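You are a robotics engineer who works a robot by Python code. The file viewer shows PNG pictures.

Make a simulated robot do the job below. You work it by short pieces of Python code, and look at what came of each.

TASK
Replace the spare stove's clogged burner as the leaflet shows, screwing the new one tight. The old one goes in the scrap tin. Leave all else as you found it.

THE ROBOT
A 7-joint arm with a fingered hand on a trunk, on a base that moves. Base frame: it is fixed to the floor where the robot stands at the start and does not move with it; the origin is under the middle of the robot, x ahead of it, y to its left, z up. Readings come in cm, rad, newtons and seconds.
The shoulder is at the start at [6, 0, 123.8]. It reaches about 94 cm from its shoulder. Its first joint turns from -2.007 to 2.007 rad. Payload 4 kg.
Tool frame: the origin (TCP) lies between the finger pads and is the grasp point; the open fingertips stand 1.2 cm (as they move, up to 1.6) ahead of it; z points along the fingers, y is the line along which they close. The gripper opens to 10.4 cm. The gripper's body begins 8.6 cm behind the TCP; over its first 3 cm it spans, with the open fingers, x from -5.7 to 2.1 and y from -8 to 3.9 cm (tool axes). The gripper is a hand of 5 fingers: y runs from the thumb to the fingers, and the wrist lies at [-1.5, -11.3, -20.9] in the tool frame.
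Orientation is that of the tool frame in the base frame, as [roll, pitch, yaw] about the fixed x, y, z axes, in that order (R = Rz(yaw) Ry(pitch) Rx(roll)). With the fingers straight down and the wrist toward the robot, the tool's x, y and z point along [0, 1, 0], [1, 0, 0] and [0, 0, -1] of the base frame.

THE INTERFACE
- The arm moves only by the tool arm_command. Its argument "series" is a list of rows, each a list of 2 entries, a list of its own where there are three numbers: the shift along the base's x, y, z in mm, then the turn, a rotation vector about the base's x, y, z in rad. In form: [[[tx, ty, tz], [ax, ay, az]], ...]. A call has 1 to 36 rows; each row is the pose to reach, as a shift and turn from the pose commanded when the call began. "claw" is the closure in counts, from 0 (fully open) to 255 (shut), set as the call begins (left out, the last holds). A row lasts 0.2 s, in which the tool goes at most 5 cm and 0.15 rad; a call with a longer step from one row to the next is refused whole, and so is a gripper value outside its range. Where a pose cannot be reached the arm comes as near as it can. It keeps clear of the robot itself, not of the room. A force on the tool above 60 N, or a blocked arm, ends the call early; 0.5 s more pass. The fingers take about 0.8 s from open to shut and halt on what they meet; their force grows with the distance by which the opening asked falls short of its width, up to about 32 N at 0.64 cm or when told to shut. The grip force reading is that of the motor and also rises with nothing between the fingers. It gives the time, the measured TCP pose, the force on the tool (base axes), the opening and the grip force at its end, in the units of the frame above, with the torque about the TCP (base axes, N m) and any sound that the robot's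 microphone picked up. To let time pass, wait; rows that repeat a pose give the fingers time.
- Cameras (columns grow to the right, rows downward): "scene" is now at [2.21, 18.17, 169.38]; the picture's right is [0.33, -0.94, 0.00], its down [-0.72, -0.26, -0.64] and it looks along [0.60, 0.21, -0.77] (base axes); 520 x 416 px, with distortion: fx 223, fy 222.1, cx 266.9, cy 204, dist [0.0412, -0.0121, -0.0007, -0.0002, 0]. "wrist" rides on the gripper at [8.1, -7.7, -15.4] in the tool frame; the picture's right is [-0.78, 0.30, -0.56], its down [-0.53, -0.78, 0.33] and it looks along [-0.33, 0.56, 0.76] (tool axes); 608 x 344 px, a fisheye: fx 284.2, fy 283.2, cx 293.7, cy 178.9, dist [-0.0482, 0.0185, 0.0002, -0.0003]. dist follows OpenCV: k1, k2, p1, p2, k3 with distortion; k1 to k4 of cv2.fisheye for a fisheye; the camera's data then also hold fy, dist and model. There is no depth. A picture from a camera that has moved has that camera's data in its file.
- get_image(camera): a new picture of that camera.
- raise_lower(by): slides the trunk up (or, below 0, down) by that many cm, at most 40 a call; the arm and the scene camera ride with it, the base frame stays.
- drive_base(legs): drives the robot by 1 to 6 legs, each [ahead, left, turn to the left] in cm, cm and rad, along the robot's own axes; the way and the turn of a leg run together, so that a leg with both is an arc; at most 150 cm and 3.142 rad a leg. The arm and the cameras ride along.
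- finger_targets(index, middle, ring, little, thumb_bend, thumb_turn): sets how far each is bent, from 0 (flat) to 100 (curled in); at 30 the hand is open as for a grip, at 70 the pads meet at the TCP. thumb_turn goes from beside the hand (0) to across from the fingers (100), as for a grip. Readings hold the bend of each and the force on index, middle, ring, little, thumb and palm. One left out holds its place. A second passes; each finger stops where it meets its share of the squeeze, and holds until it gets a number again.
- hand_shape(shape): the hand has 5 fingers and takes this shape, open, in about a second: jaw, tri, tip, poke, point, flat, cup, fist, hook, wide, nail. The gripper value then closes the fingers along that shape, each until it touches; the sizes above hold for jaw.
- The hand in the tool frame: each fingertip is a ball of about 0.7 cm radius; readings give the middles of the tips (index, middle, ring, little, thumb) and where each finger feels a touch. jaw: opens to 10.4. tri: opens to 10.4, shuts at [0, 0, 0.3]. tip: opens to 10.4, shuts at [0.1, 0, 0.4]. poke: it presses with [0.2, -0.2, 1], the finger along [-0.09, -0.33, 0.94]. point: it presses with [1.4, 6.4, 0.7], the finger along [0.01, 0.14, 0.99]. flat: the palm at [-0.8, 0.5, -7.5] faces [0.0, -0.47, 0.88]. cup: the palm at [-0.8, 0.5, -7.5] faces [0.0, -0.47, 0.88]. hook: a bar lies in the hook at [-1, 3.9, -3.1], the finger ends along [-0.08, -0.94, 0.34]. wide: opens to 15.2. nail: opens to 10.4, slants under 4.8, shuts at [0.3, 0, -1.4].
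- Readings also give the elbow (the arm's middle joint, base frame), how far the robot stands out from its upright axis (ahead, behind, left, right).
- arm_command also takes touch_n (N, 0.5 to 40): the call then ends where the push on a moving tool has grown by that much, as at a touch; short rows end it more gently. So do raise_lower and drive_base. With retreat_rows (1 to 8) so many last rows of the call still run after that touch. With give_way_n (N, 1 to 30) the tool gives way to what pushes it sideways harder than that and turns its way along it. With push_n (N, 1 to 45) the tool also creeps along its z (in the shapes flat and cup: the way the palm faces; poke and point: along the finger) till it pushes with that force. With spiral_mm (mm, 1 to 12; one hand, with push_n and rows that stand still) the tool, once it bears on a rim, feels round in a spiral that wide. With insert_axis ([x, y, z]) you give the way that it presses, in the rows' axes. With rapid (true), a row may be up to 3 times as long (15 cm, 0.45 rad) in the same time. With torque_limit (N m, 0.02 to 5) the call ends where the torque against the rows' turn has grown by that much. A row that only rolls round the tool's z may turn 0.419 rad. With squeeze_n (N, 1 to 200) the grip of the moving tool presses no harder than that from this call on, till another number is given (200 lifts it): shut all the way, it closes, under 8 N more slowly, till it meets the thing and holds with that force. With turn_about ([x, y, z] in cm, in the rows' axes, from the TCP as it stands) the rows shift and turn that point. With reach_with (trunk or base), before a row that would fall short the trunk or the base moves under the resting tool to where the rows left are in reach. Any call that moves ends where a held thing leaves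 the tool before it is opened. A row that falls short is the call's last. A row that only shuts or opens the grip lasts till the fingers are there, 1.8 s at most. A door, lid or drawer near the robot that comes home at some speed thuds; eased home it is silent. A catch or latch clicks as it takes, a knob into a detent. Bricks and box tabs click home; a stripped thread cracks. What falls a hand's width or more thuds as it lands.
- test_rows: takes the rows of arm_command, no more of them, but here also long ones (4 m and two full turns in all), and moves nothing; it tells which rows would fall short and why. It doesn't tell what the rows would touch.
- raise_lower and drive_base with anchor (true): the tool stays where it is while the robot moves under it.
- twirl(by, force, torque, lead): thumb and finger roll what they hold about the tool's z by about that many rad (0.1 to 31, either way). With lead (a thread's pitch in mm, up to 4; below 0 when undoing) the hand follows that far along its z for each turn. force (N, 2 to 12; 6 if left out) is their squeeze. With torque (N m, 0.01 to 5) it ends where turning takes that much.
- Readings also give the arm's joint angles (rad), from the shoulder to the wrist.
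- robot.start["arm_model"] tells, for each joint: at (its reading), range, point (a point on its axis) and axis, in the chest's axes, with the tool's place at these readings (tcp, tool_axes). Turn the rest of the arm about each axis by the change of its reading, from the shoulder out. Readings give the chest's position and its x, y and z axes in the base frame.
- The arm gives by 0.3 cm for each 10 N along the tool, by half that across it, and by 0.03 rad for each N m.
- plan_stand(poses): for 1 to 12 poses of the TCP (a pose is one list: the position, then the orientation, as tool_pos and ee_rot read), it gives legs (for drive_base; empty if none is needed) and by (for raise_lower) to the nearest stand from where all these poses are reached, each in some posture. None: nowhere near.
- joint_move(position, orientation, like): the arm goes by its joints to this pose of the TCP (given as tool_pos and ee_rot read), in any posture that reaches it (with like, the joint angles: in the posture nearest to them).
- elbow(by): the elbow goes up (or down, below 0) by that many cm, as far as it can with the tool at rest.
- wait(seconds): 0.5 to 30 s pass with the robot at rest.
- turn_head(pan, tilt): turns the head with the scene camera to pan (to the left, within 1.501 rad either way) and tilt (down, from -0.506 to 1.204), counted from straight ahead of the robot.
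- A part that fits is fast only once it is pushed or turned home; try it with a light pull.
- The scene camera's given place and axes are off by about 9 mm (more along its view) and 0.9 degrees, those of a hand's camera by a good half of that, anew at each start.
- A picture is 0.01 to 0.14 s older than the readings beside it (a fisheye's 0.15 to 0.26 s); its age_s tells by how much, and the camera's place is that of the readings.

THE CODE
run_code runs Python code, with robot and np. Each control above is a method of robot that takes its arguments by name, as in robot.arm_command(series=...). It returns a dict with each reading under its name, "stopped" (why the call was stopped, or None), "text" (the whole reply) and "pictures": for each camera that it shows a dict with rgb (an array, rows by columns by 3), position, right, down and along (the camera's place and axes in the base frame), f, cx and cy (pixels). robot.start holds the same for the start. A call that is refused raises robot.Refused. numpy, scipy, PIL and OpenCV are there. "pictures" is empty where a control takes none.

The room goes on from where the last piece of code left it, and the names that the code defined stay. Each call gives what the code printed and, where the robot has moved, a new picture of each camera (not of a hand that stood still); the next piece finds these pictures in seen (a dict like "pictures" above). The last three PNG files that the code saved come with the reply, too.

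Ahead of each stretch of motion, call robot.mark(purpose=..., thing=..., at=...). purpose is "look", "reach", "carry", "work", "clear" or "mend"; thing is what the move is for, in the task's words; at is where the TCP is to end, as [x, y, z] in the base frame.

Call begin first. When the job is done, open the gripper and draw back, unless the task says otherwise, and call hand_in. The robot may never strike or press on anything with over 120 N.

Request:
begin()

```text
The code runs in /workdir/runs/start0.
time: 0.0
tool_pos: [46.23, -10.55, 105.56]
ee_rot: [-3.139, 0.0, 1.57]
contact_force: [0.4, 0.0, 0.4]
wrist_torque: [-0.01, 0.0, 0.01]
gripper_width: 10.34
grasp_force: 0.1
shape: jaw
bend: [30.0, 30.0, 30.0, 30.0, 30.0, 97.0]
finger forces: [0.0, 0.0, 0.0, 0.0, 0.0, 0.0]
fingertips: [[0.61, 5.78, 0.34], [-1.07, 5.95, 0.39], [-2.78, 5.88, 0.02], [-4.28, 5.71, -1.83], [-0.01, -5.89, 0.15]]
joint angles: [0.073, 0.398, -0.363, 2.213, -1.37, -0.363, 1.107]
elbow: [19.67, -1.06, 156.2]
trunk travel left (down, up): [-81.8, 17.2]
robot x, y, heading: [0.04, -0.41, -0.001]
stands out: [53.8, 27.6, 27.6, 27.6]
chest position: [0.18, 0.06, 123.66]
chest axes: [[1.0, 0.0, -0.0011], [0.0, 1.0, -0.0004], [0.0011, 0.0004, 1.0]]
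head pan, tilt: [0.34, 0.876]
at 0 s; pictures: scene, wrist
```

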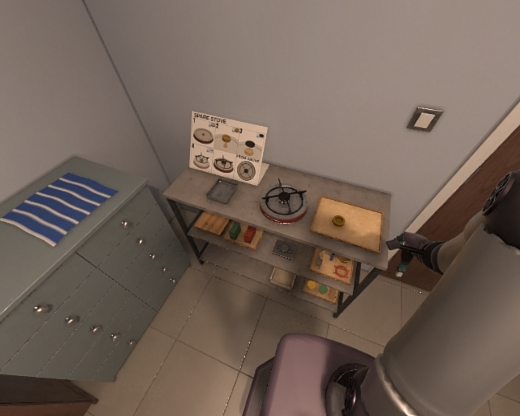

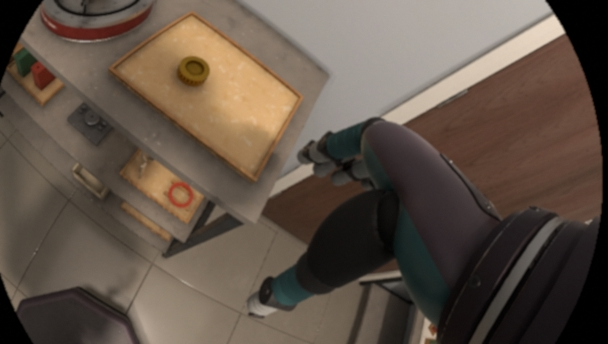

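```python
import cv2, pickle
from PIL import Image
print(robot.start.keys())
for k,v in robot.start['pictures'].items():
    print(k,{a:b for a,b in v.items() if a!='rgb'})
print(robot.start['arm_model'])
def crop(p,box,s,name):
    im=Image.fromarray(p['rgb']).crop(box)
    im=im.resize((im.width*s,im.height*s),Image.BICUBIC); im.save(name)
P=robot.start['pictures']
crop(P['scene'],(180,100,280,195),10,'a.png')
crop(P['scene'],(160,160,400,290),5,'b.png')
```

```text
dict_keys(['stopped', 'text', 'time', 'tool_pos', 'ee_rot', 'contact_force', 'wrist_torque', 'gripper_width', 'grasp_force', 'shape', 'bend', 'finger forces', 'fingertips', 'joint angles', 'elbow', 'trunk travel left (down, up)', 'robot x, y, heading', 'stands out', 'chest position', 'chest axes', 'head pan, tilt', 'pictures', 'arm_model'])
scene {'position': array([  2.21,  18.17, 169.38]), 'right': array([ 0.3334, -0.9428,  0.    ]), 'down': array([-0.7247, -0.2562, -0.6396]), 'along': array([ 0.603 ,  0.2133, -0.7687]), 'f': 223.0, 'cx': 266.9, 'cy': 204.0, 'fy': 222.1, 'dist': array([ 0.0412, -0.0121, -0.0007, -0.0002,  0.    ]), 'model': 'radial', 'age_s': 0.028}
wrist {'position': array([ 38.66,  -2.49, 121.1 ]), 'right': array([ 0.2962, -0.7766,  0.556 ]), 'down': array([-0.7771, -0.5344, -0.3324]), 'along': array([ 0.5553, -0.3336, -0.7617]), 'f': 284.2, 'cx': 293.7, 'cy': 178.9, 'fy': 283.2, 'dist': array([-0.0482,  0.0185,  0.0002, -0.0003]), 'model': 'fisheye', 'age_s': 0.208}
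{'at': [0.0733, 0.39759, -0.36373, 2.21343, -1.37078, -0.36285, 1.10619], 'range': [[-1.95477, 1.95477], [-0.31416, 2.70526], [-2.56563, 2.56563], [0.03491, 2.6529], [-2.86234, 2.86234], [-2.00713, 2.00713], [-3.00197, 3.00197]], 'point': [[5.87, -0.04, -9.98], [5.86, -0.04, 0.02], [9.91, -0.35, 9.7], [19.34, -1.05, 32.3], [24.23, -4.6, 22.87], [34.62, -12.15, 2.84], [38.84, -12.15, -2.75]], 'axis': [[0.0011, 0.0004, -1.0], [0.0732, 0.9973, 0.0004], [0.3852, -0.0287, 0.9224], [0.3957, 0.9081, -0.137], [0.4366, -0.3172, -0.8419], [-0.7133, 0.4482, -0.5388], [0.6028, 0.0002, -0.7979]], 'slides': [False, False, False, False, False, False, False], 'tcp': [46.0, -10.65, -18.07], 'tool_axes': [[0.0001, 1.0, 0.0003], [1.0, -0.0001, 0.0012], [0.0012, 0.0003, -1.0]]}
at 0 s; pictures: a.png, b.png
```

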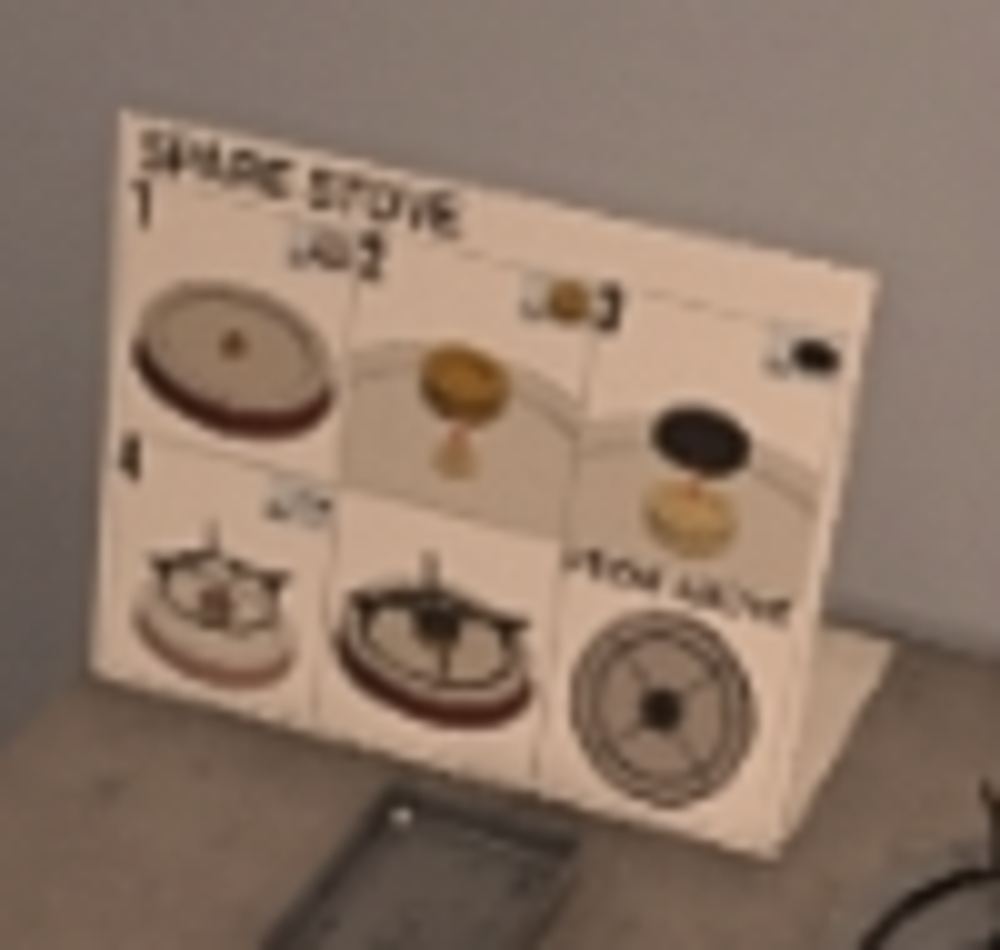

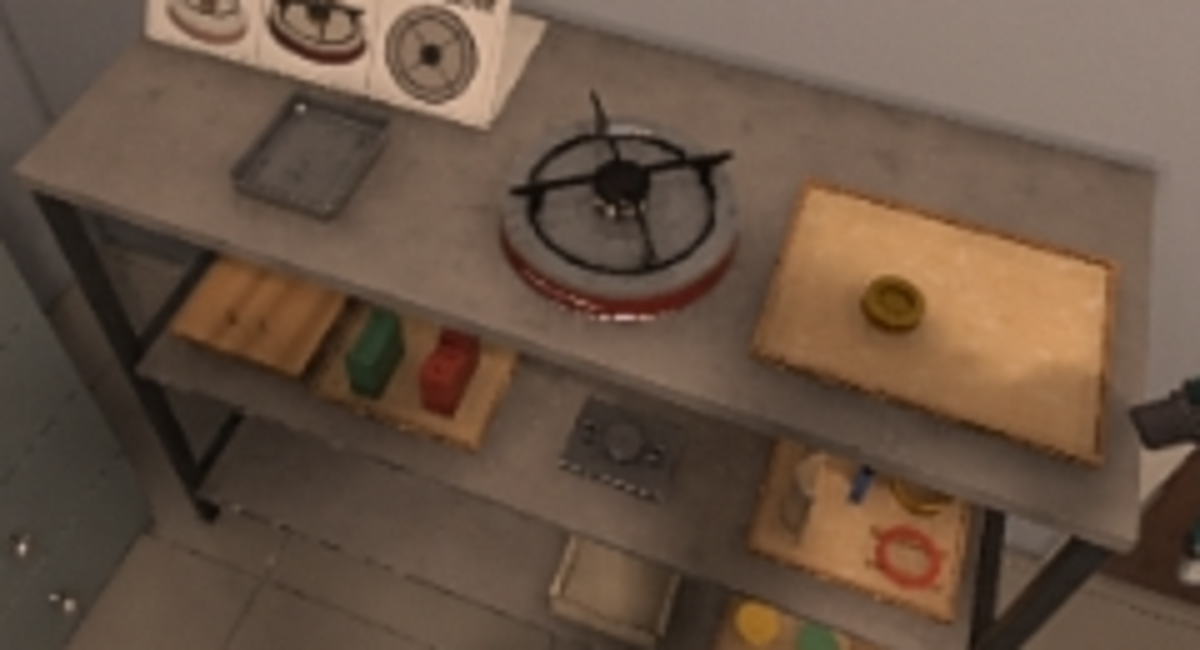

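```python
from scipy.spatial.transform import Rotation as Rot
def K(p): return np.array([[p['f'],0,p['cx']],[0,p['fy'],p['cy']],[0,0,1.]])
def Rc(p): return np.array([p['right'],p['down'],p['along']]).T
def ray(p,uv):
    a=np.array(uv,float).reshape(-1,1,2)
    if p['model']=='fisheye': n=cv2.fisheye.undistortPoints(a,K(p),np.array(p['dist'],float))
    else: n=cv2.undistortPoints(a,K(p),np.array(p['dist'],float))
    n=np.c_[n.reshape(-1,2),np.ones(len(a))]
    d=n@Rc(p).T; d/=np.linalg.norm(d,axis=1)[:,None]
    return d[0] if np.ndim(uv)==1 else d
def proj(p,X):
    X=np.array(X,float); c=((X.reshape(-1,3)-p['position'])@Rc(p)).reshape(-1,1,3)
    if p['model']=='fisheye': u,_=cv2.fisheye.projectPoints(c,np.zeros(3),np.zeros(3),K(p),np.array(p['dist'],float))
    else: u,_=cv2.projectPoints(c,np.zeros(3),np.zeros(3),K(p),np.array(p['dist'],float))
    u=u.reshape(-1,2); return u[0] if X.ndim==1 else u
def onz(p,uv,z):
    d=ray(p,uv); t=(z-p['position'][2])/d[...,2]
    return p['position']+d*np.array(t)[...,None]
def tri(*obs):
    A=np.zeros((3,3));b=np.zeros(3)
    for p,uv in obs:
        d=ray(p,uv);M=np.eye(3)-np.outer(d,d);A+=M;b+=M@p['position']
    X=np.linalg.solve(A,b)
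    return X.round(2),[round(float(np.linalg.norm(np.cross(X-p['position'],ray(p,uv)))),2) for p,uv in obs]
S0,W0=P['scene'],P['wrist']
crop(W0,(0,0,340,240),4,'a.png')
for n,s,w in [('burner',(338.6,219.5),(194,68)),('trayNL',(310.5,230.5),(110,69)),('trayFL',(321.5,196),(193,13)),('trayFR',(383,212.5),(303,97)),('trayNR',(380.5,252.5),(256,181)),('tabFR',(391.5,194.5),(331,76)),('tabNR',(388,268),(256,221))]:
    print(n,tri((S0,s),(W0,w)))
```

```text
burner (array([72.4 ,  6.75, 83.94]), [0.74, 0.74])
trayNL (array([62.71, 18.08, 83.03]), [0.86, 0.86])
trayFL (array([85.66, 16.77, 83.29]), [1.15, 1.15])
trayFR (array([ 80.52, -12.21,  86.82]), [0.92, 0.92])
trayNR (array([ 71.25, -17.46,  67.49]), [0.03, 0.03])
tabFR (array([ 93.82, -16.05,  86.57]), [1.0, 1.0])
tabNR (array([ 59.58, -18.5 ,  74.55]), [0.24, 0.24])
at 0 s; pictures: a.png
```

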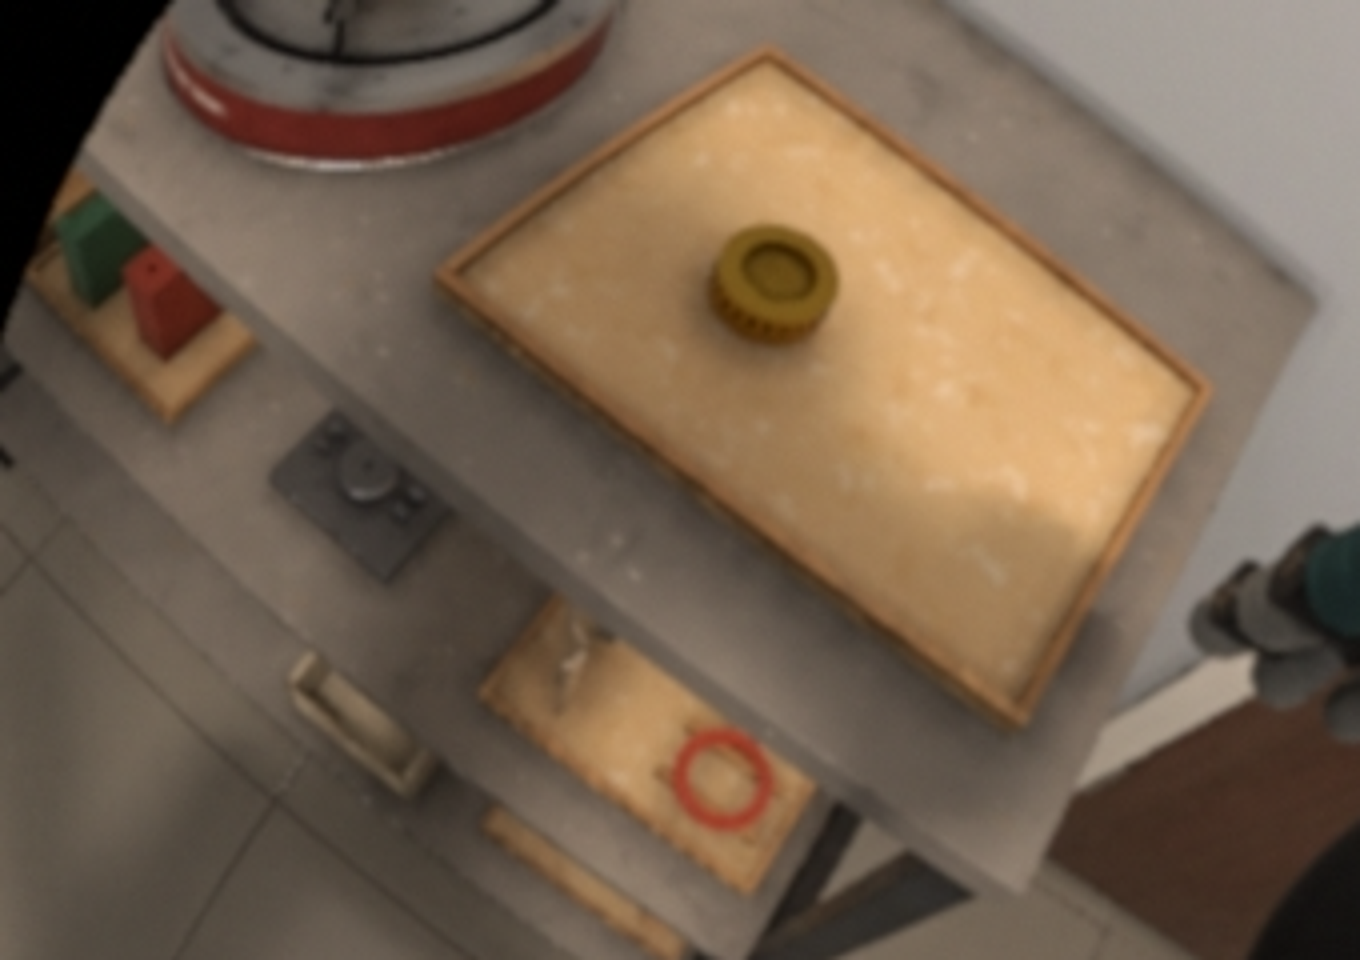

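```python
pts={'tabNL':(163.5,194),'tabNR':(388,268),'tabFR':(391.5,194.5),'trayNL':(310.5,230.5),'trayFL':(321.5,196),'trayFR':(383,212.5),'trayNR':(380.5,252.5),'burner':(338.6,221),'stove':(284,204),'tin':(222,191),'leafL':(189,167.5),'leafR':(258,185.5)}
for z in (76,80,84):
    print(z,{k:onz(S0,v,z)[:2].round(1).tolist() for k,v in pts.items()})
    print('  W',{k:onz(W0,v,z)[:2].round(1).tolist() for k,v in {'tabNR':(256,221),'tabFR':(331,76),'trayNL':(110,69),'trayFL':(193,13),'trayFR':(303,97),'trayNR':(256,181),'burner':(194,72)}.items()})
print(onz(S0,(201.5,263),0),onz(S0,(335,318),0))
dn=[-np.pi,0,np.pi/2]
print(robot.plan_stand(poses=[[74,y,z]+dn for y in (-5,31,62) for z in (83,100)])['text'])
```

```text
76 {'tabNL': [63.0, 101.2], 'tabNR': [58.7, -17.7], 'tabFR': [105.1, -19.2], 'trayNL': [66.5, 18.0], 'trayFL': [91.2, 17.2], 'trayFR': [90.2, -15.1], 'trayNR': [65.5, -14.5], 'burner': [77.0, 5.8], 'stove': [78.6, 35.3], 'tin': [76.1, 71.5], 'leafL': [87.3, 100.0], 'leafR': [87.1, 53.7]}
  W {'tabNR': [58.9, -18.2], 'tabFR': [111.3, -21.6], 'trayNL': [68.4, 22.2], 'trayFL': [96.7, 20.3], 'trayFR': [94.6, -16.5], 'trayNR': [66.1, -15.1], 'burner': [79.8, 8.0]}
80 {'tabNL': [60.4, 97.6], 'tabNR': [56.3, -16.2], 'tabFR': [100.7, -17.6], 'trayNL': [63.8, 18.0], 'trayFL': [87.4, 17.2], 'trayFR': [86.4, -13.7], 'trayNR': [62.7, -13.1], 'burner': [73.8, 6.3], 'stove': [75.3, 34.6], 'tin': [72.9, 69.2], 'leafL': [83.7, 96.5], 'leafR': [83.4, 52.2]}
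  W {'tabNR': [57.1, -16.8], 'tabFR': [104.9, -19.9], 'trayNL': [65.7, 20.0], 'trayFL': [91.6, 18.3], 'trayFR': [89.6, -15.3], 'trayNR': [63.7, -14.0], 'burner': [76.2, 7.1]}
84 {'tabNL': [57.8, 94.1], 'tabNR': [53.9, -14.6], 'tabFR': [96.3, -16.0], 'trayNL': [61.0, 18.0], 'trayFL': [83.5, 17.3], 'trayFR': [82.7, -12.2], 'trayNR': [60.0, -11.7], 'burner': [70.6, 6.9], 'stove': [72.0, 33.8], 'tin': [69.7, 66.9], 'leafL': [80.0, 93.0], 'leafR': [79.8, 50.7]}
  W {'tabNR': [55.3, -15.4], 'tabFR': [98.4, -18.2], 'trayNL': [63.1, 17.9], 'trayFL': [86.4, 16.3], 'trayFR': [84.6, -14.0], 'trayNR': [61.2, -12.8], 'burner': [72.5, 6.1]}
[58.98818519 94.12244312  0.        ] [ 54.25331865 -13.00981358   0.        ]
legs: [[22.5, 22.5, 0.0]]
by: 0.0
at 0 s; pictures: scene, wrist
```

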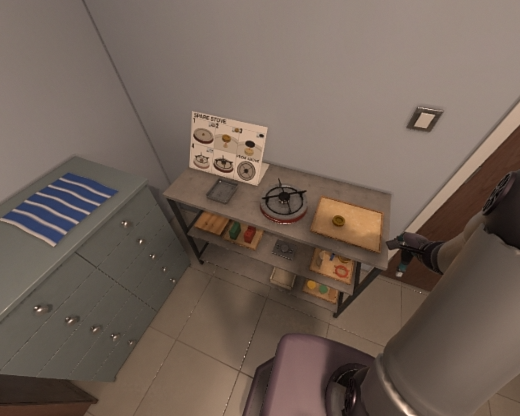

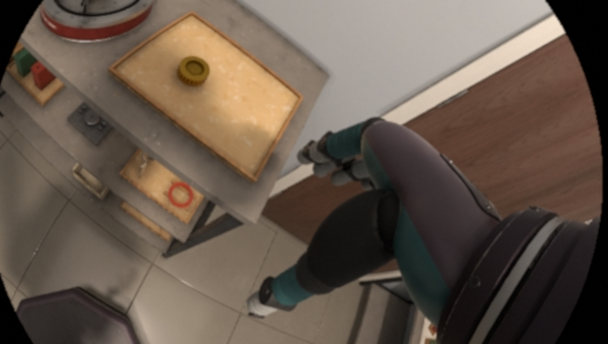

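```python
robot.mark(purpose='reach',thing='pan support of the spare stove',at=[65,17,105.5])
r=robot.drive_base(legs=[[19,28,0]])
print(r['text'])
```

```text
time: 2.3
tool_pos: [65.4, 16.74, 105.69]
ee_rot: [-3.139, 0.0, 1.567]
contact_force: [0.1, -1.1, -0.1]
wrist_torque: [0.0, -0.01, -0.01]
gripper_width: 10.34
grasp_force: 0.1
shape: jaw
bend: [30.0, 30.0, 30.0, 30.0, 30.0, 97.0]
finger forces: [0.0, 0.1, 0.0, 0.0, 0.0, 0.0]
fingertips: [[0.61, 5.78, 0.34], [-1.07, 5.95, 0.39], [-2.78, 5.88, 0.02], [-4.28, 5.71, -1.83], [-0.01, -5.89, 0.15]]
joint angles: [0.075, 0.394, -0.365, 2.215, -1.379, -0.361, 1.112]
elbow: [38.88, 26.38, 155.91]
trunk travel left (down, up): [-81.8, 17.2]
robot x, y, heading: [19.21, 27.79, -0.006]
stands out: [53.7, 27.6, 27.6, 27.6]
chest position: [19.33, 27.66, 123.75]
chest axes: [[1.0, -0.004, -0.0006], [0.004, 1.0, 0.0002], [0.0006, -0.0002, 1.0]]
head pan, tilt: [0.34, 0.876]
at 2 s; pictures: scene, wrist
```

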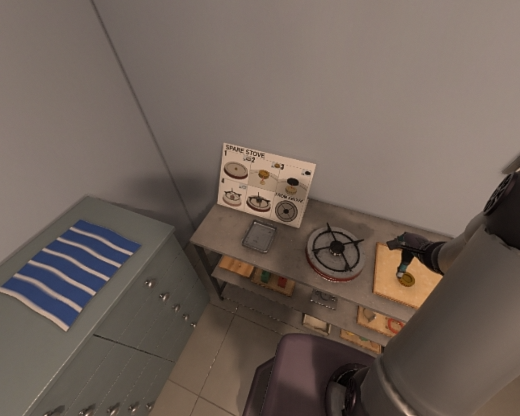

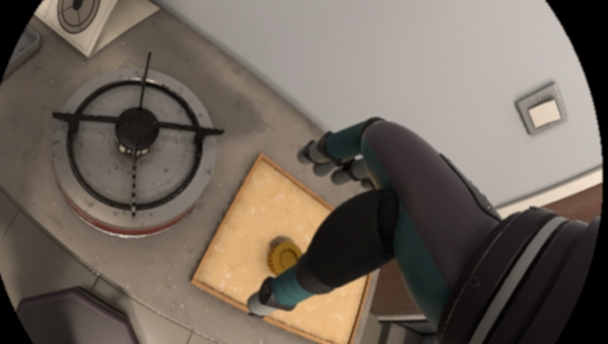

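```python
S1,W1=seen['scene'],seen['wrist']
print({a:b for a,b in W1.items() if a in('position','along')},{a:b for a,b in S1.items() if a in('position','along')})
crop(W1,(40,40,240,250),6,'a.png')
crop(S1,(295,210,375,290),12,'b.png')
crop(S1,(210,135,325,260),9,'c.png')
```

```text
{'position': array([ 57.8 ,  25.08, 121.02]), 'along': array([ 0.5538, -0.337 , -0.7613])} {'position': array([ 21.45,  45.77, 169.4 ]), 'along': array([ 0.6043,  0.2113, -0.7682])}
at 2 s; pictures: a.png, b.png, c.png
```

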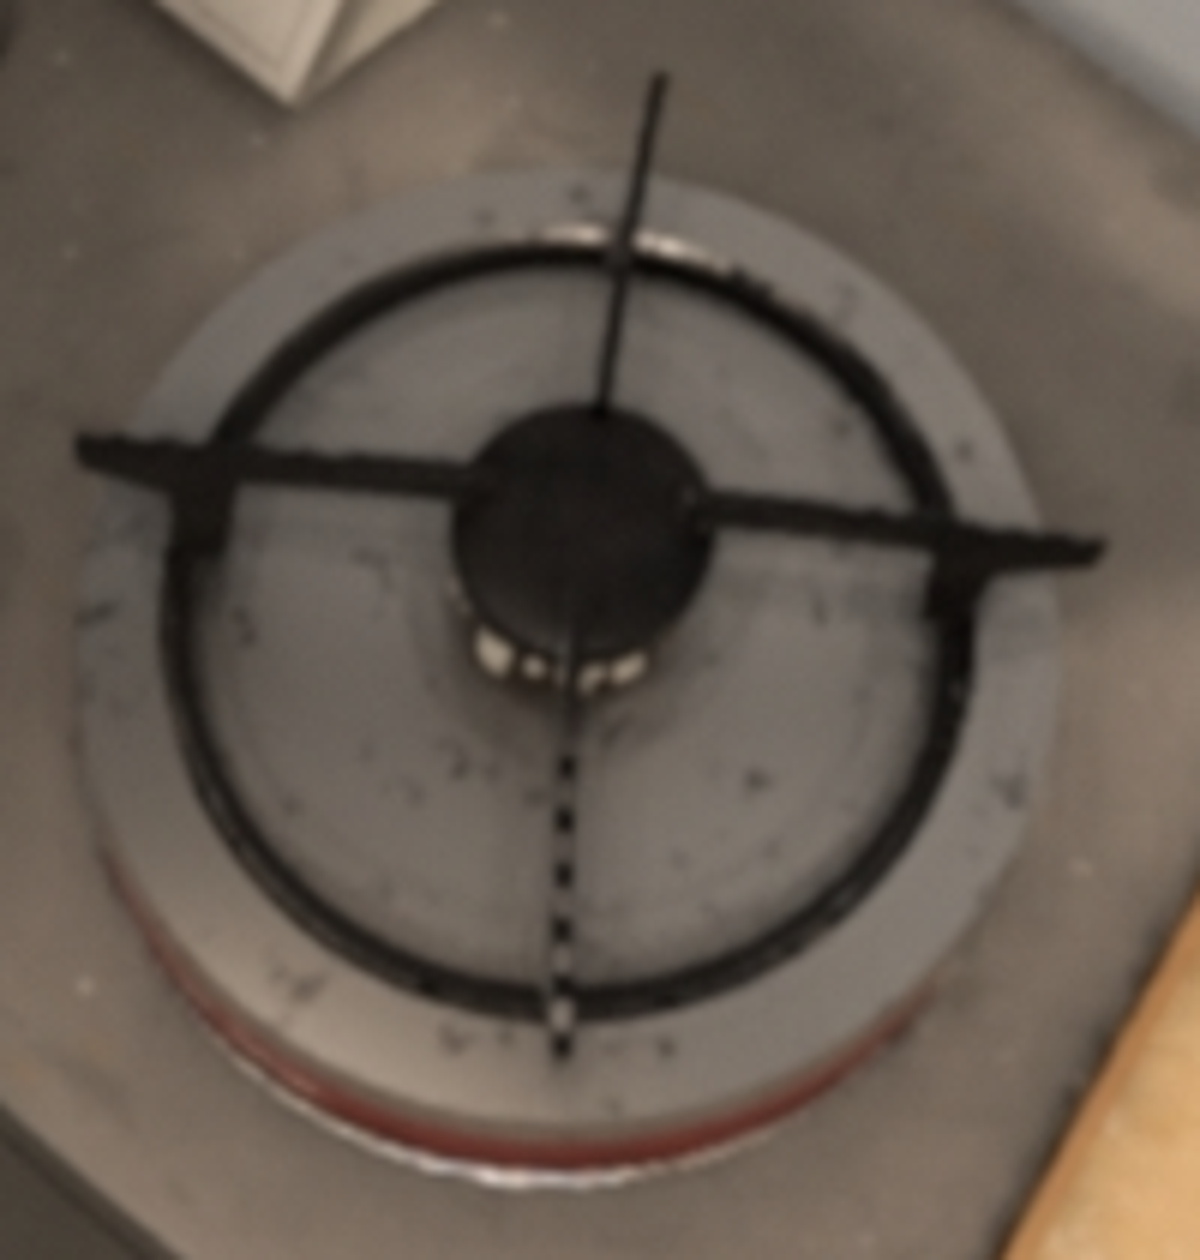

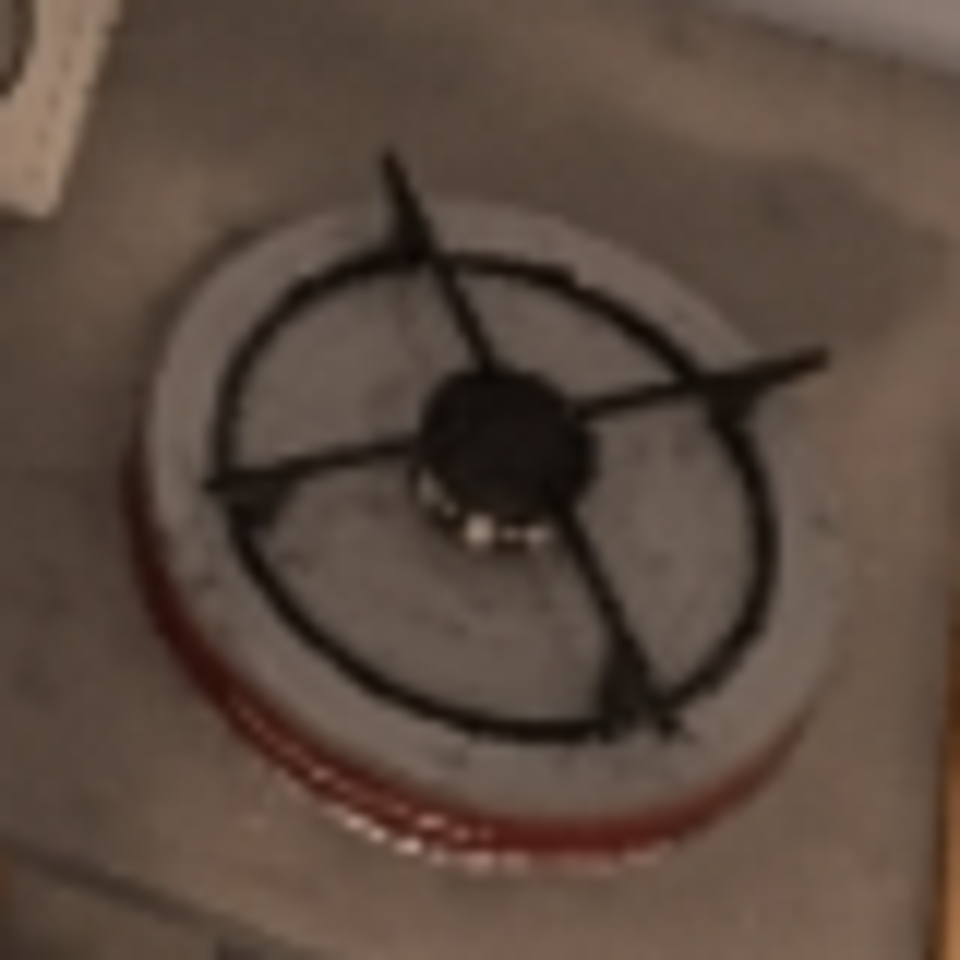

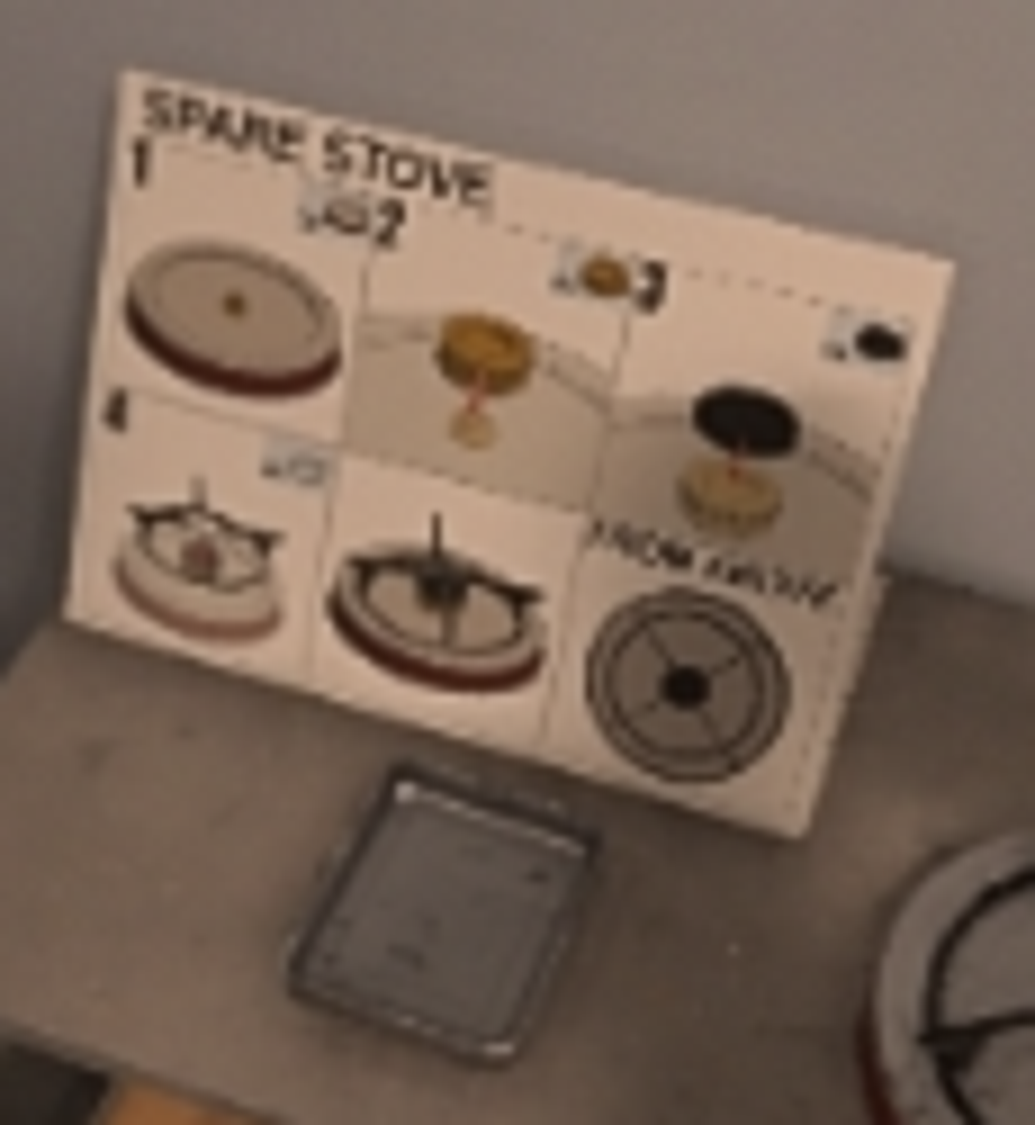

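```python
def cp(off,s): return lambda u,v:(off[0]+(u+.5)/s-.5,off[1]+(v+.5)/s-.5)
w1=cp((40,40),6); s1=cp((295,210),12); s0=cp((160,160),5); w0=cp((0,0),4); s1c=cp((210,135),9); s0a=cp((180,100),10)
obs={'far':[(W1,w1(660,75)),(S1,s1(388,152)),(S0,s0(593,92))],
'left':[(W1,w1(78,442)),(S1,s1(205,487)),(S0,s0(511,191))],
'right':[(W1,w1(1105,543)),(S1,s1(828,355)),(S0,s0(733,155))],
'near':[(W1,w1(562,1055)),(S1,s1(675,735))],
'cap':[(W1,w1(582,525)),(S1,s1(507,440)),(S0,s0(622,180))],
'leafR':[(W1,w1(290,105)),(S1,s1c(803,838)),(S0,s0a(778,858))],
'trayFL':[(W1,(262.5,153.5)),(W0,w0(770,48)),(S0,s0(808,180)),(S1,(377,243))],
'trayNL':[(W1,(191.5,282)),(W0,w0(437,275)),(S0,s0(752,350)),(S1,(373,291))],
'burner':[(W0,w0(776,268)),(S0,s0(893,298)),(W1,(286,255))]}
for k,v in obs.items(): print(k,tri(*v), tri(*[o for o in v if o[0]['model']=='fisheye'])if sum(o[0]['model']=='fisheye' for o in v)>1 else '')
crop(W1,(170,130,400,344),5,'a.png')
crop(S1,(360,220,450,320),10,'b.png')
```

```text
far (array([83.58, 39.94, 89.76]), [1.01, 0.59, 0.81]) 
left (array([67.92, 43.56, 89.58]), [0.59, 0.56, 0.43]) 
right (array([79.46, 24.28, 90.12]), [1.1, 0.28, 0.89]) 
near (array([64.67, 27.51, 88.3 ]), [0.06, 0.06]) 
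cap (array([74.2 , 34.01, 87.74]), [0.59, 0.47, 0.68]) 
leafR (array([81.94, 51.34, 82.1 ]), [0.81, 0.6, 0.58]) 
trayFL (array([84.14, 16.65, 84.69]), [0.98, 1.21, 1.1, 1.09]) (array([84.4 , 15.92, 85.59]), [0.15, 0.15])
trayNL (array([61.78, 17.83, 84.44]), [0.64, 0.86, 0.78, 0.41]) (array([61.8 , 17.3 , 85.62]), [0.22, 0.22])
burner (array([71.03,  6.72, 85.84]), [0.69, 0.99, 0.34]) (array([71.2 ,  6.41, 86.25]), [0.2, 0.2])
at 2 s; pictures: a.png, b.png
```

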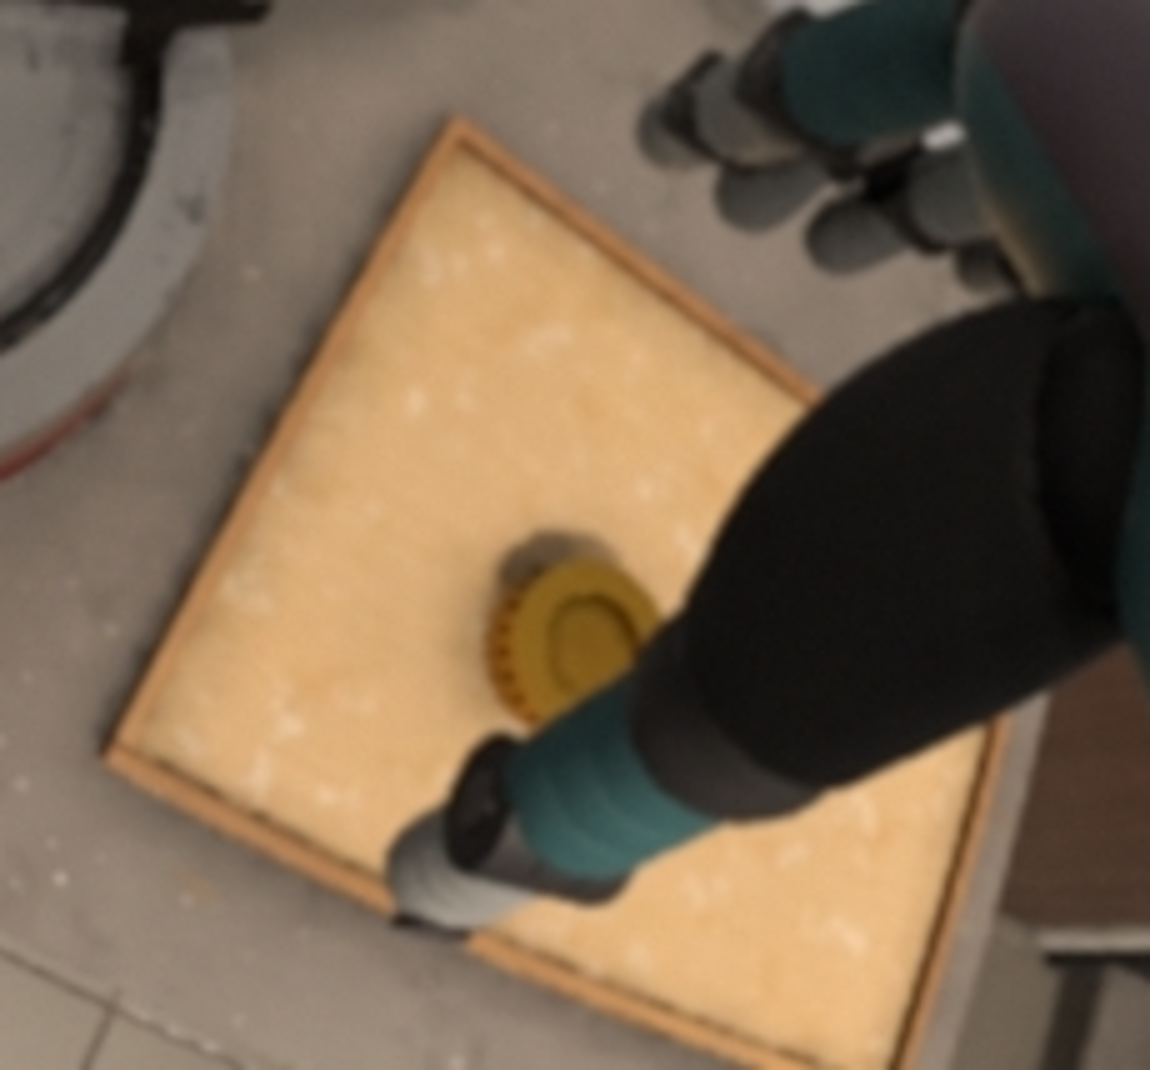

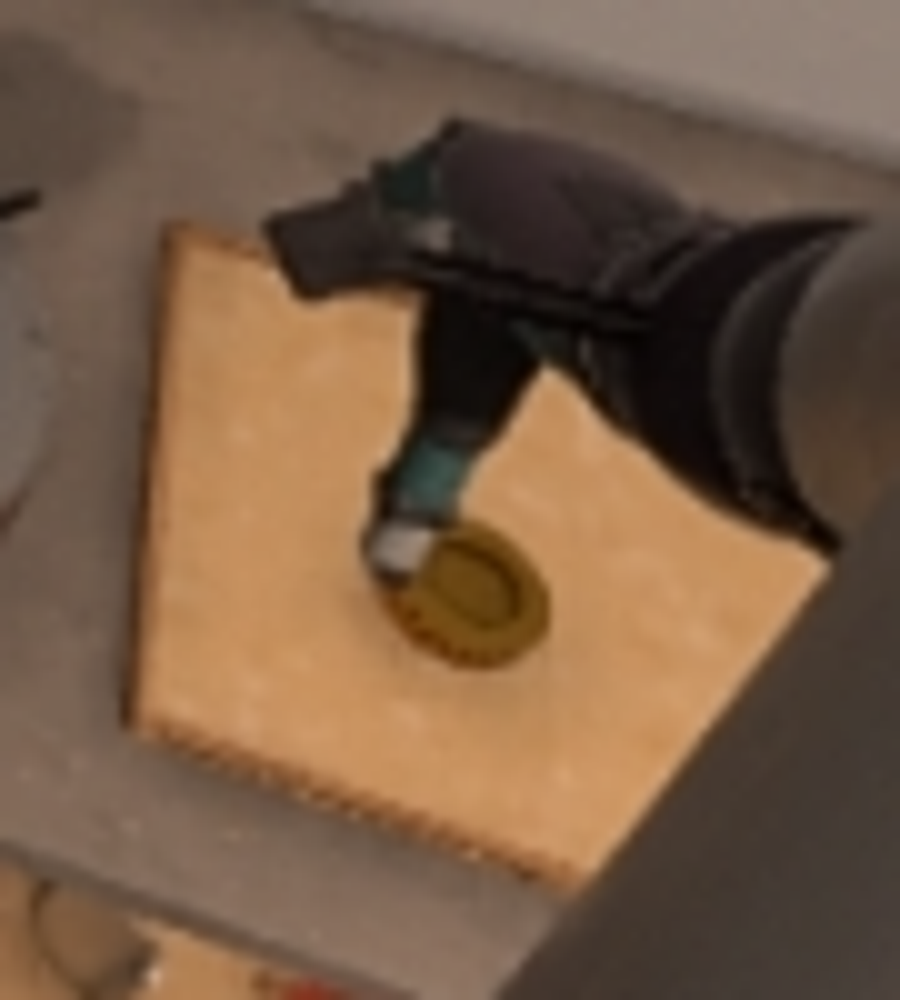

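```python
from scipy.optimize import least_squares
def Rt(r): return Rot.from_euler('xyz',r['ee_rot']).as_matrix()
def tips(r): return np.array(r['tool_pos'])+np.array(r['fingertips'])@Rt(r).T
r1=r
def over(p,box,s,name,pts=(),lines=(),gain=1.0):
    a=np.clip(255*(p['rgb']/255.)**(1/gain),0,255).astype(np.uint8)
    im=Image.fromarray(a).crop(box); im=np.array(im.resize((im.width*s,im.height*s),Image.BICUBIC))
    f=lambda u:((np.array(u)-box[:2]+.5)*s-.5)
    for X in pts:
        u=f(proj(p,X)); cv2.circle(im,tuple(int(round(v)) for v in u),3,(0,255,0),-1)
    for L in lines:
        u=f(proj(p,L)); cv2.polylines(im,[np.round(u*16).astype(np.int32)],False,(0,255,255),1,cv2.LINE_AA,4)
    Image.fromarray(im).save(name)
def circ(c,rad,n=60):
    t=np.linspace(0,2*np.pi,n); return np.array(c)+rad*np.c_[np.cos(t),np.sin(t),0*t]
def ball(p,c,rad):
    d=np.array(c)-p['position'];d/=np.linalg.norm(d);a=np.cross(d,[0,0,1]);a/=np.linalg.norm(a);b=np.cross(d,a)
    t=np.linspace(0,2*np.pi,30);return c+rad*(np.outer(np.cos(t),a)+np.outer(np.sin(t),b))
over(W1,(230,110,400,330),6,'a.png',tips(r1),[ball(W1,t,.7) for t in tips(r1)],1.4)
over(S1,(360,220,450,320),10,'b.png',tips(r1),[ball(S1,t,.7) for t in tips(r1)],1.4)
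over(S1,(180,180,320,290),9,'c.png',gain=1.4)
```

```text
at 2 s; pictures: a.png, b.png, c.png
```

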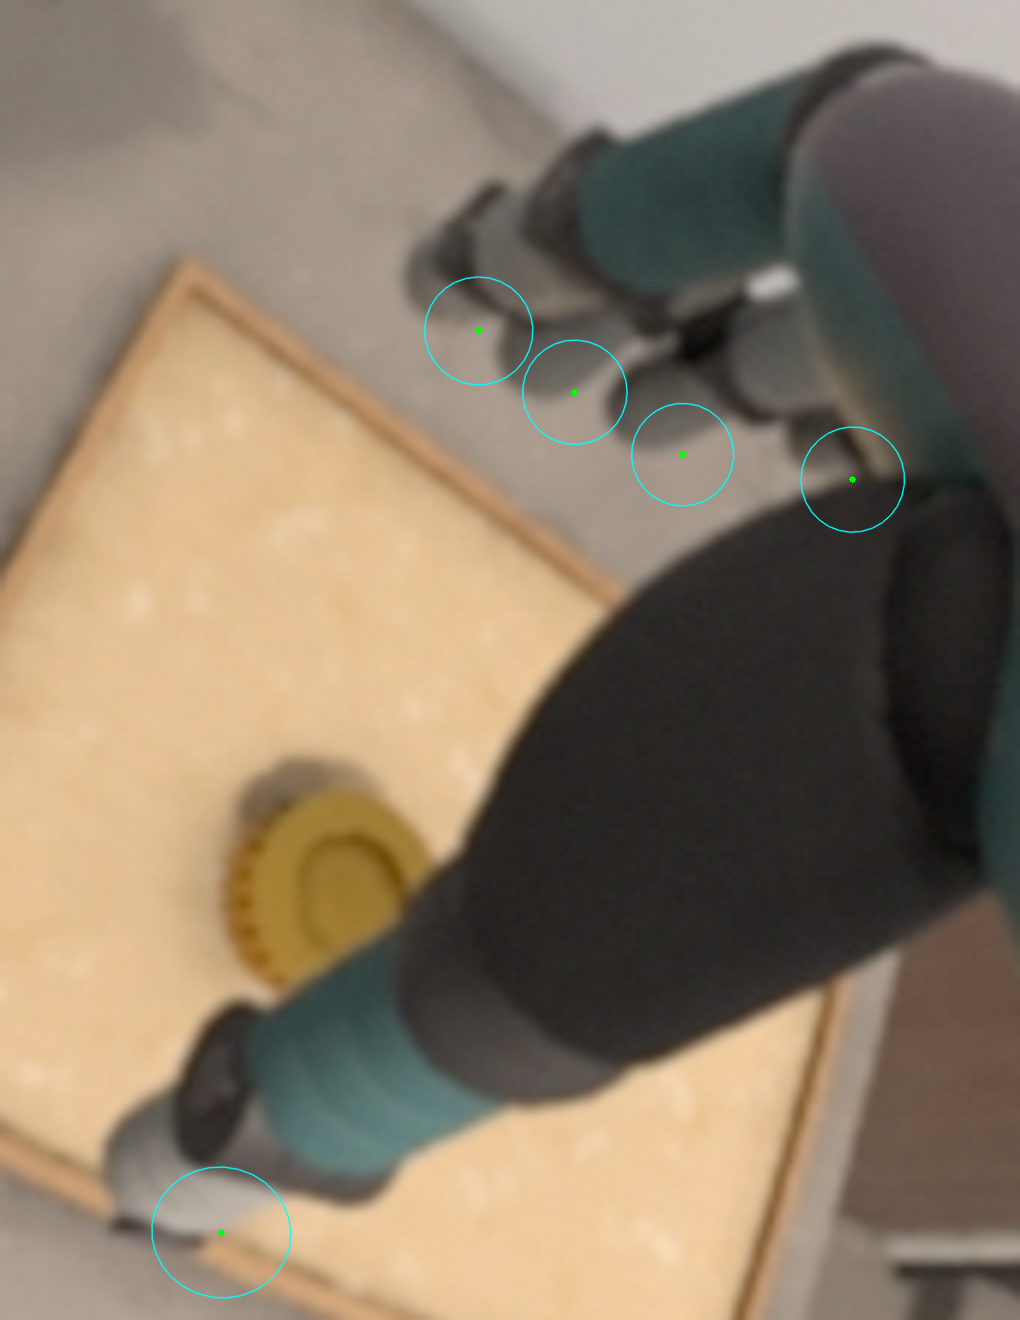

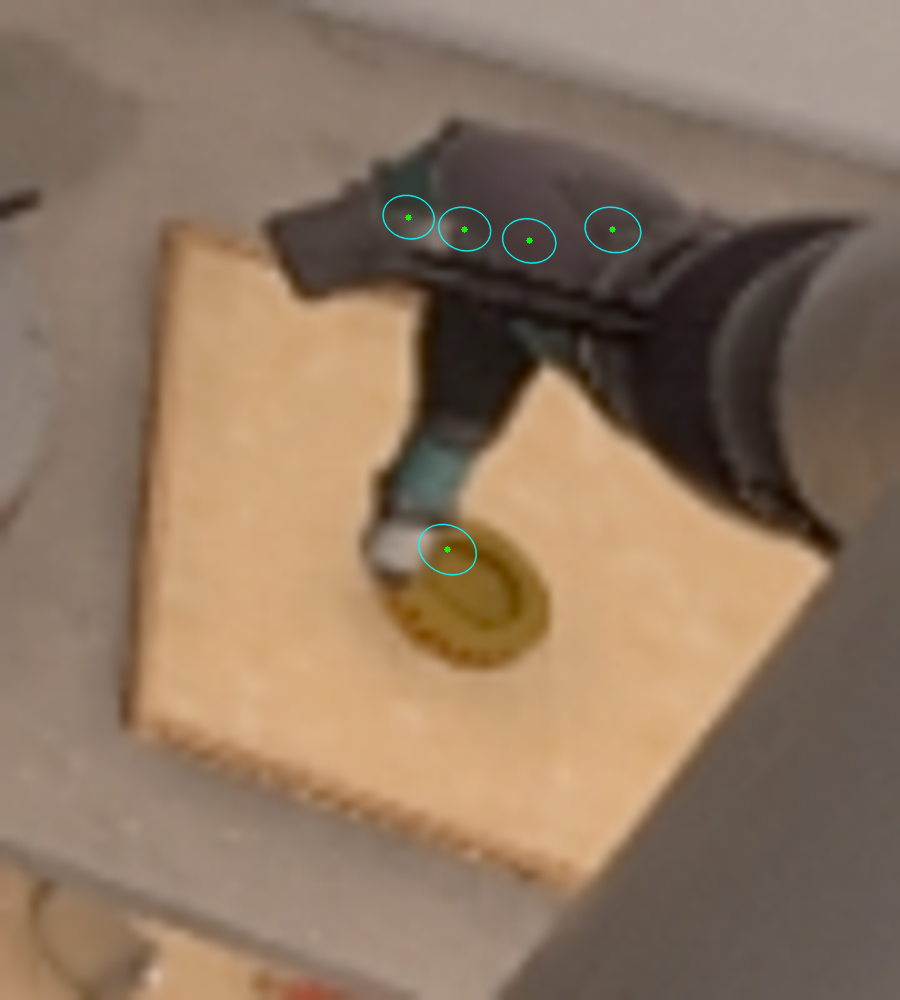

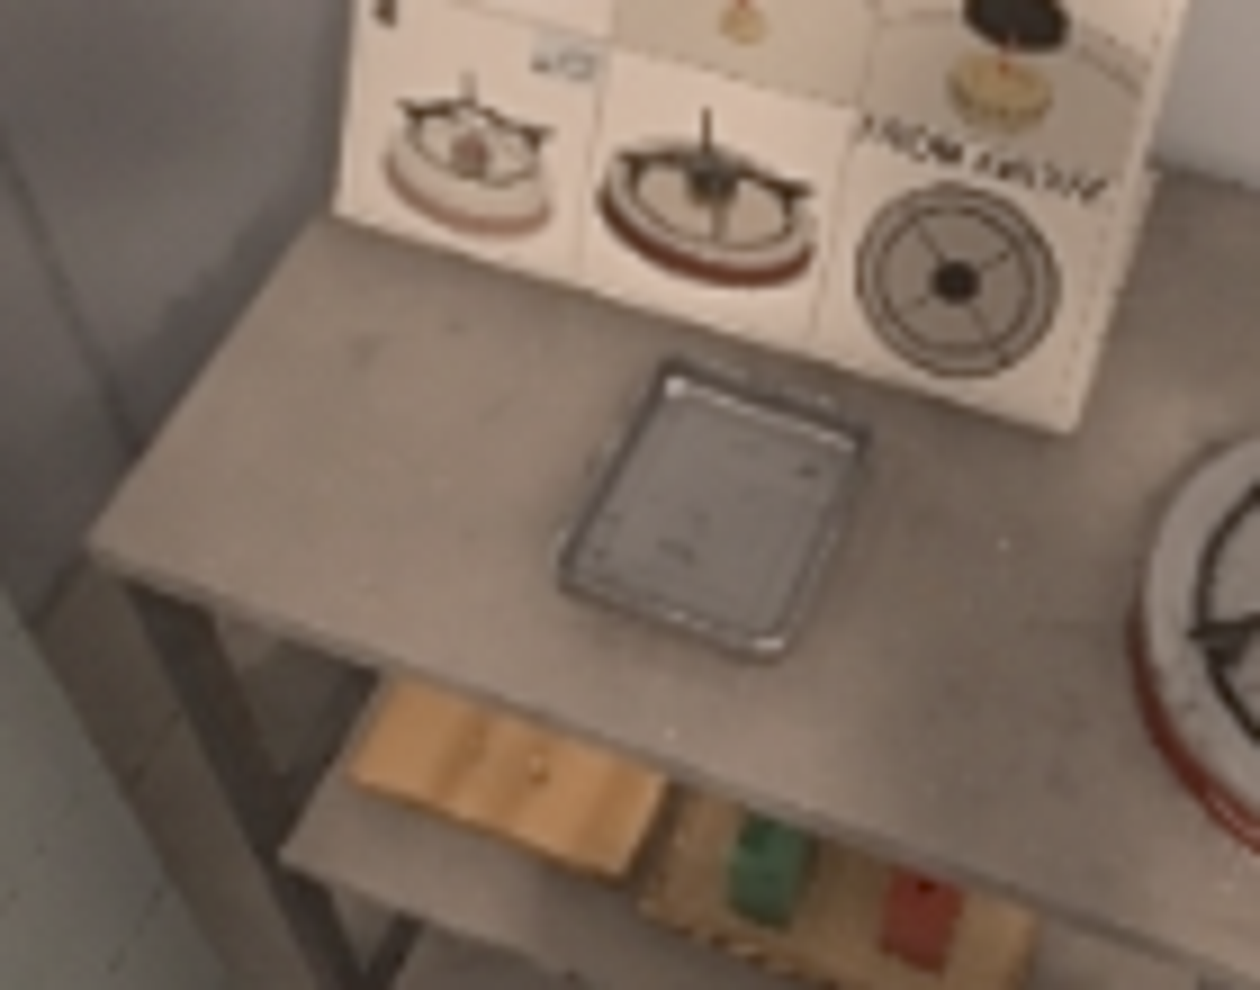

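```python
wa=cp((230,110),6); sb=cp((360,220),10); sc=cp((180,180),9); wb=cp((170,130),5)
def fix(p,q):
    R=Rc(p); R2=R@Rot.from_rotvec(q[3:6]).as_matrix()
    o=dict(p); o['position']=p['position']+R@q[:3]; o['right'],o['down'],o['along']=R2.T; return o
Q={'fisheye':np.zeros(6),'radial':np.zeros(6)}
def C(p): return fix(p,Q[p['model']])
obs['trayFL']=[(W1,wb(457,120)),(W0,w0(770,48)),(S0,s0(808,180)),(S1,sb(172,222))]
obs['trayNL']=[(W1,wb(105,752)),(W0,w0(437,275)),(S0,s0(752,350)),(S1,sb(128,718))]
obs['burner']=[(W0,w0(777,270)),(S0,s0(893,298)),(W1,wa(350,893)),(S1,sb(476,585))]
obs['trayFR']=[(W0,w0(1211,388)),(S0,s0(1116,262))]
obs['trayNR']=[(W0,w0(1024,722)),(S0,s0(1104,461))]
obs['tabFR']=[(W0,w0(1322,302)),(S0,s0(1158,172))]
obs['tabNR']=[(W0,w0(1022,888)),(S0,s0(1137,540))]
obs['tabNL']=[(S1,sc(88,542)),(S0,s0(15,170))]
obs['leafL']=[(S1,sc(333,213)),(S0,s0a(88,672))]
obs['leafTL']=[(S1,s1c(122,70)),(S0,s0a(122,110))]
obs['leafTR']=[(S1,s1c(955,262)),(S0,s0a(879,275))]
T=tips(r1)
known=[(W1,wa(455,272),T[0],2),(W1,wa(550,347),T[1],2),(W1,wa(657,398),T[2],2),(W1,wa(175,1165),T[4],2),(S1,sb(395,550),T[4],1.5)]
samez=[['far','left','right','near'],['trayFL','trayNL','trayFR','trayNR'],['tabFR','tabNR','tabNL','leafR','leafL'],['leafTL','leafTR']]
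def BA(show=True):
    names=list(obs); X0=np.array([tri(*[(C(p),u) for p,u in obs[n]])[0] for n in names])
    def res(x):
        q={'fisheye':x[:6],'radial':x[6:12]}; X=dict(zip(names,x[12:].reshape(-1,3))); o=[]
        for n in names:
            for p,u in obs[n]: o+=list((proj(fix(p,q[p['model']]),X[n])-u)/(0.8 if p['model']=='fisheye' else 0.5))
        for p,u,Y,s in known: o+=list((proj(fix(p,q[p['model']]),Y)-u)/s)
        for g in samez:
            z=np.array([X[n][2] for n in g]); o+=list((z-z.mean())/0.08)
        o+=list(x[:3]/.4)+list(x[3:6]/.007)+list(x[6:9]/.7)+list(x[9:12]/.012)
        return np.array(o)
    s=least_squares(res,np.r_[Q['fisheye'],Q['radial'],X0.ravel()],loss='soft_l1',f_scale=1.5)
    Q['fisheye']=s.x[:6];Q['radial']=s.x[6:12]; X=dict(zip(names,s.x[12:].reshape(-1,3)))
    if show:
        print({k:v.round(4) for k,v in Q.items()},s.cost)
        for n in names: print(n,X[n].round(2),[(proj(C(p),X[n])-u).round(1).tolist() for p,u in obs[n]])
        print([(proj(C(p),Y)-u).round(1).tolist() for p,u,Y,_ in known])
    return X
X=BA()
```

```text
{'fisheye': array([ 0.2781,  0.6866, -0.0617, -0.0009,  0.002 , -0.0118]), 'radial': array([ 0.5932, -0.051 , -0.146 ,  0.0019,  0.0127,  0.0033])} 10.161765830060721
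far [82.23 38.12 91.65] [[-0.1, 0.0], [-0.1, -0.1], [0.2, 0.0]]
left [67.02 41.65 91.65] [[0.1, 0.3], [-0.1, -0.1], [-0.2, -0.2]]
right [78.63 22.94 91.64] [[-0.3, 0.1], [0.0, 0.0], [0.3, -0.5]]
near [63.39 26.55 91.64] [[-0.1, -0.0], [0.1, -0.0]]
cap [72.76 32.33 90.19] [[-0.0, -0.4], [0.1, 0.2], [0.1, 0.3]]
leafR [80.48 49.08 84.35] [[0.3, -0.1], [-0.1, 0.3], [-0.1, 0.1]]
trayFL [83.94 15.49 85.05] [[-0.1, -0.4], [-0.5, 0.3], [0.0, -0.3], [0.4, 0.2]]
trayNL [61.38 16.71 85.06] [[0.1, -0.5], [-0.3, 0.1], [-0.3, 0.1], [0.5, 0.2]]
burner [70.07  5.49 86.72] [[-0.1, -0.1], [0.3, 0.2], [0.3, 0.2], [-0.5, -0.2]]
trayFR [ 82.71 -14.03  85.05] [[0.1, -0.2], [0.0, 0.1]]
trayNR [ 60.15 -13.15  85.06] [[0.2, -0.0], [-0.2, 0.1]]
tabFR [ 97.27 -18.15  84.34] [[0.1, 0.0], [-0.1, -0.0]]
tabNR [ 54.43 -16.01  84.34] [[-0.0, 0.4], [-0.1, -0.5]]
tabNL [58.99 92.72 84.34] [[0.2, 0.1], [-0.2, -0.2]]
leafL [81.59 91.33 84.34] [[-0.2, 0.1], [0.3, -0.1]]
leafTL [ 96.6   90.7  110.31] [[0.0, -0.1], [-0.0, 0.2]]
leafTR [ 95.52  48.68 110.3 ] [[0.0, 0.1], [-0.0, -0.1]]
[[-0.1, 0.9], [0.1, -1.0], [0.2, 1.3], [0.7, 0.3], [-0.8, -0.6]]
at 2 s; pictures: none, as the robot has not moved
```

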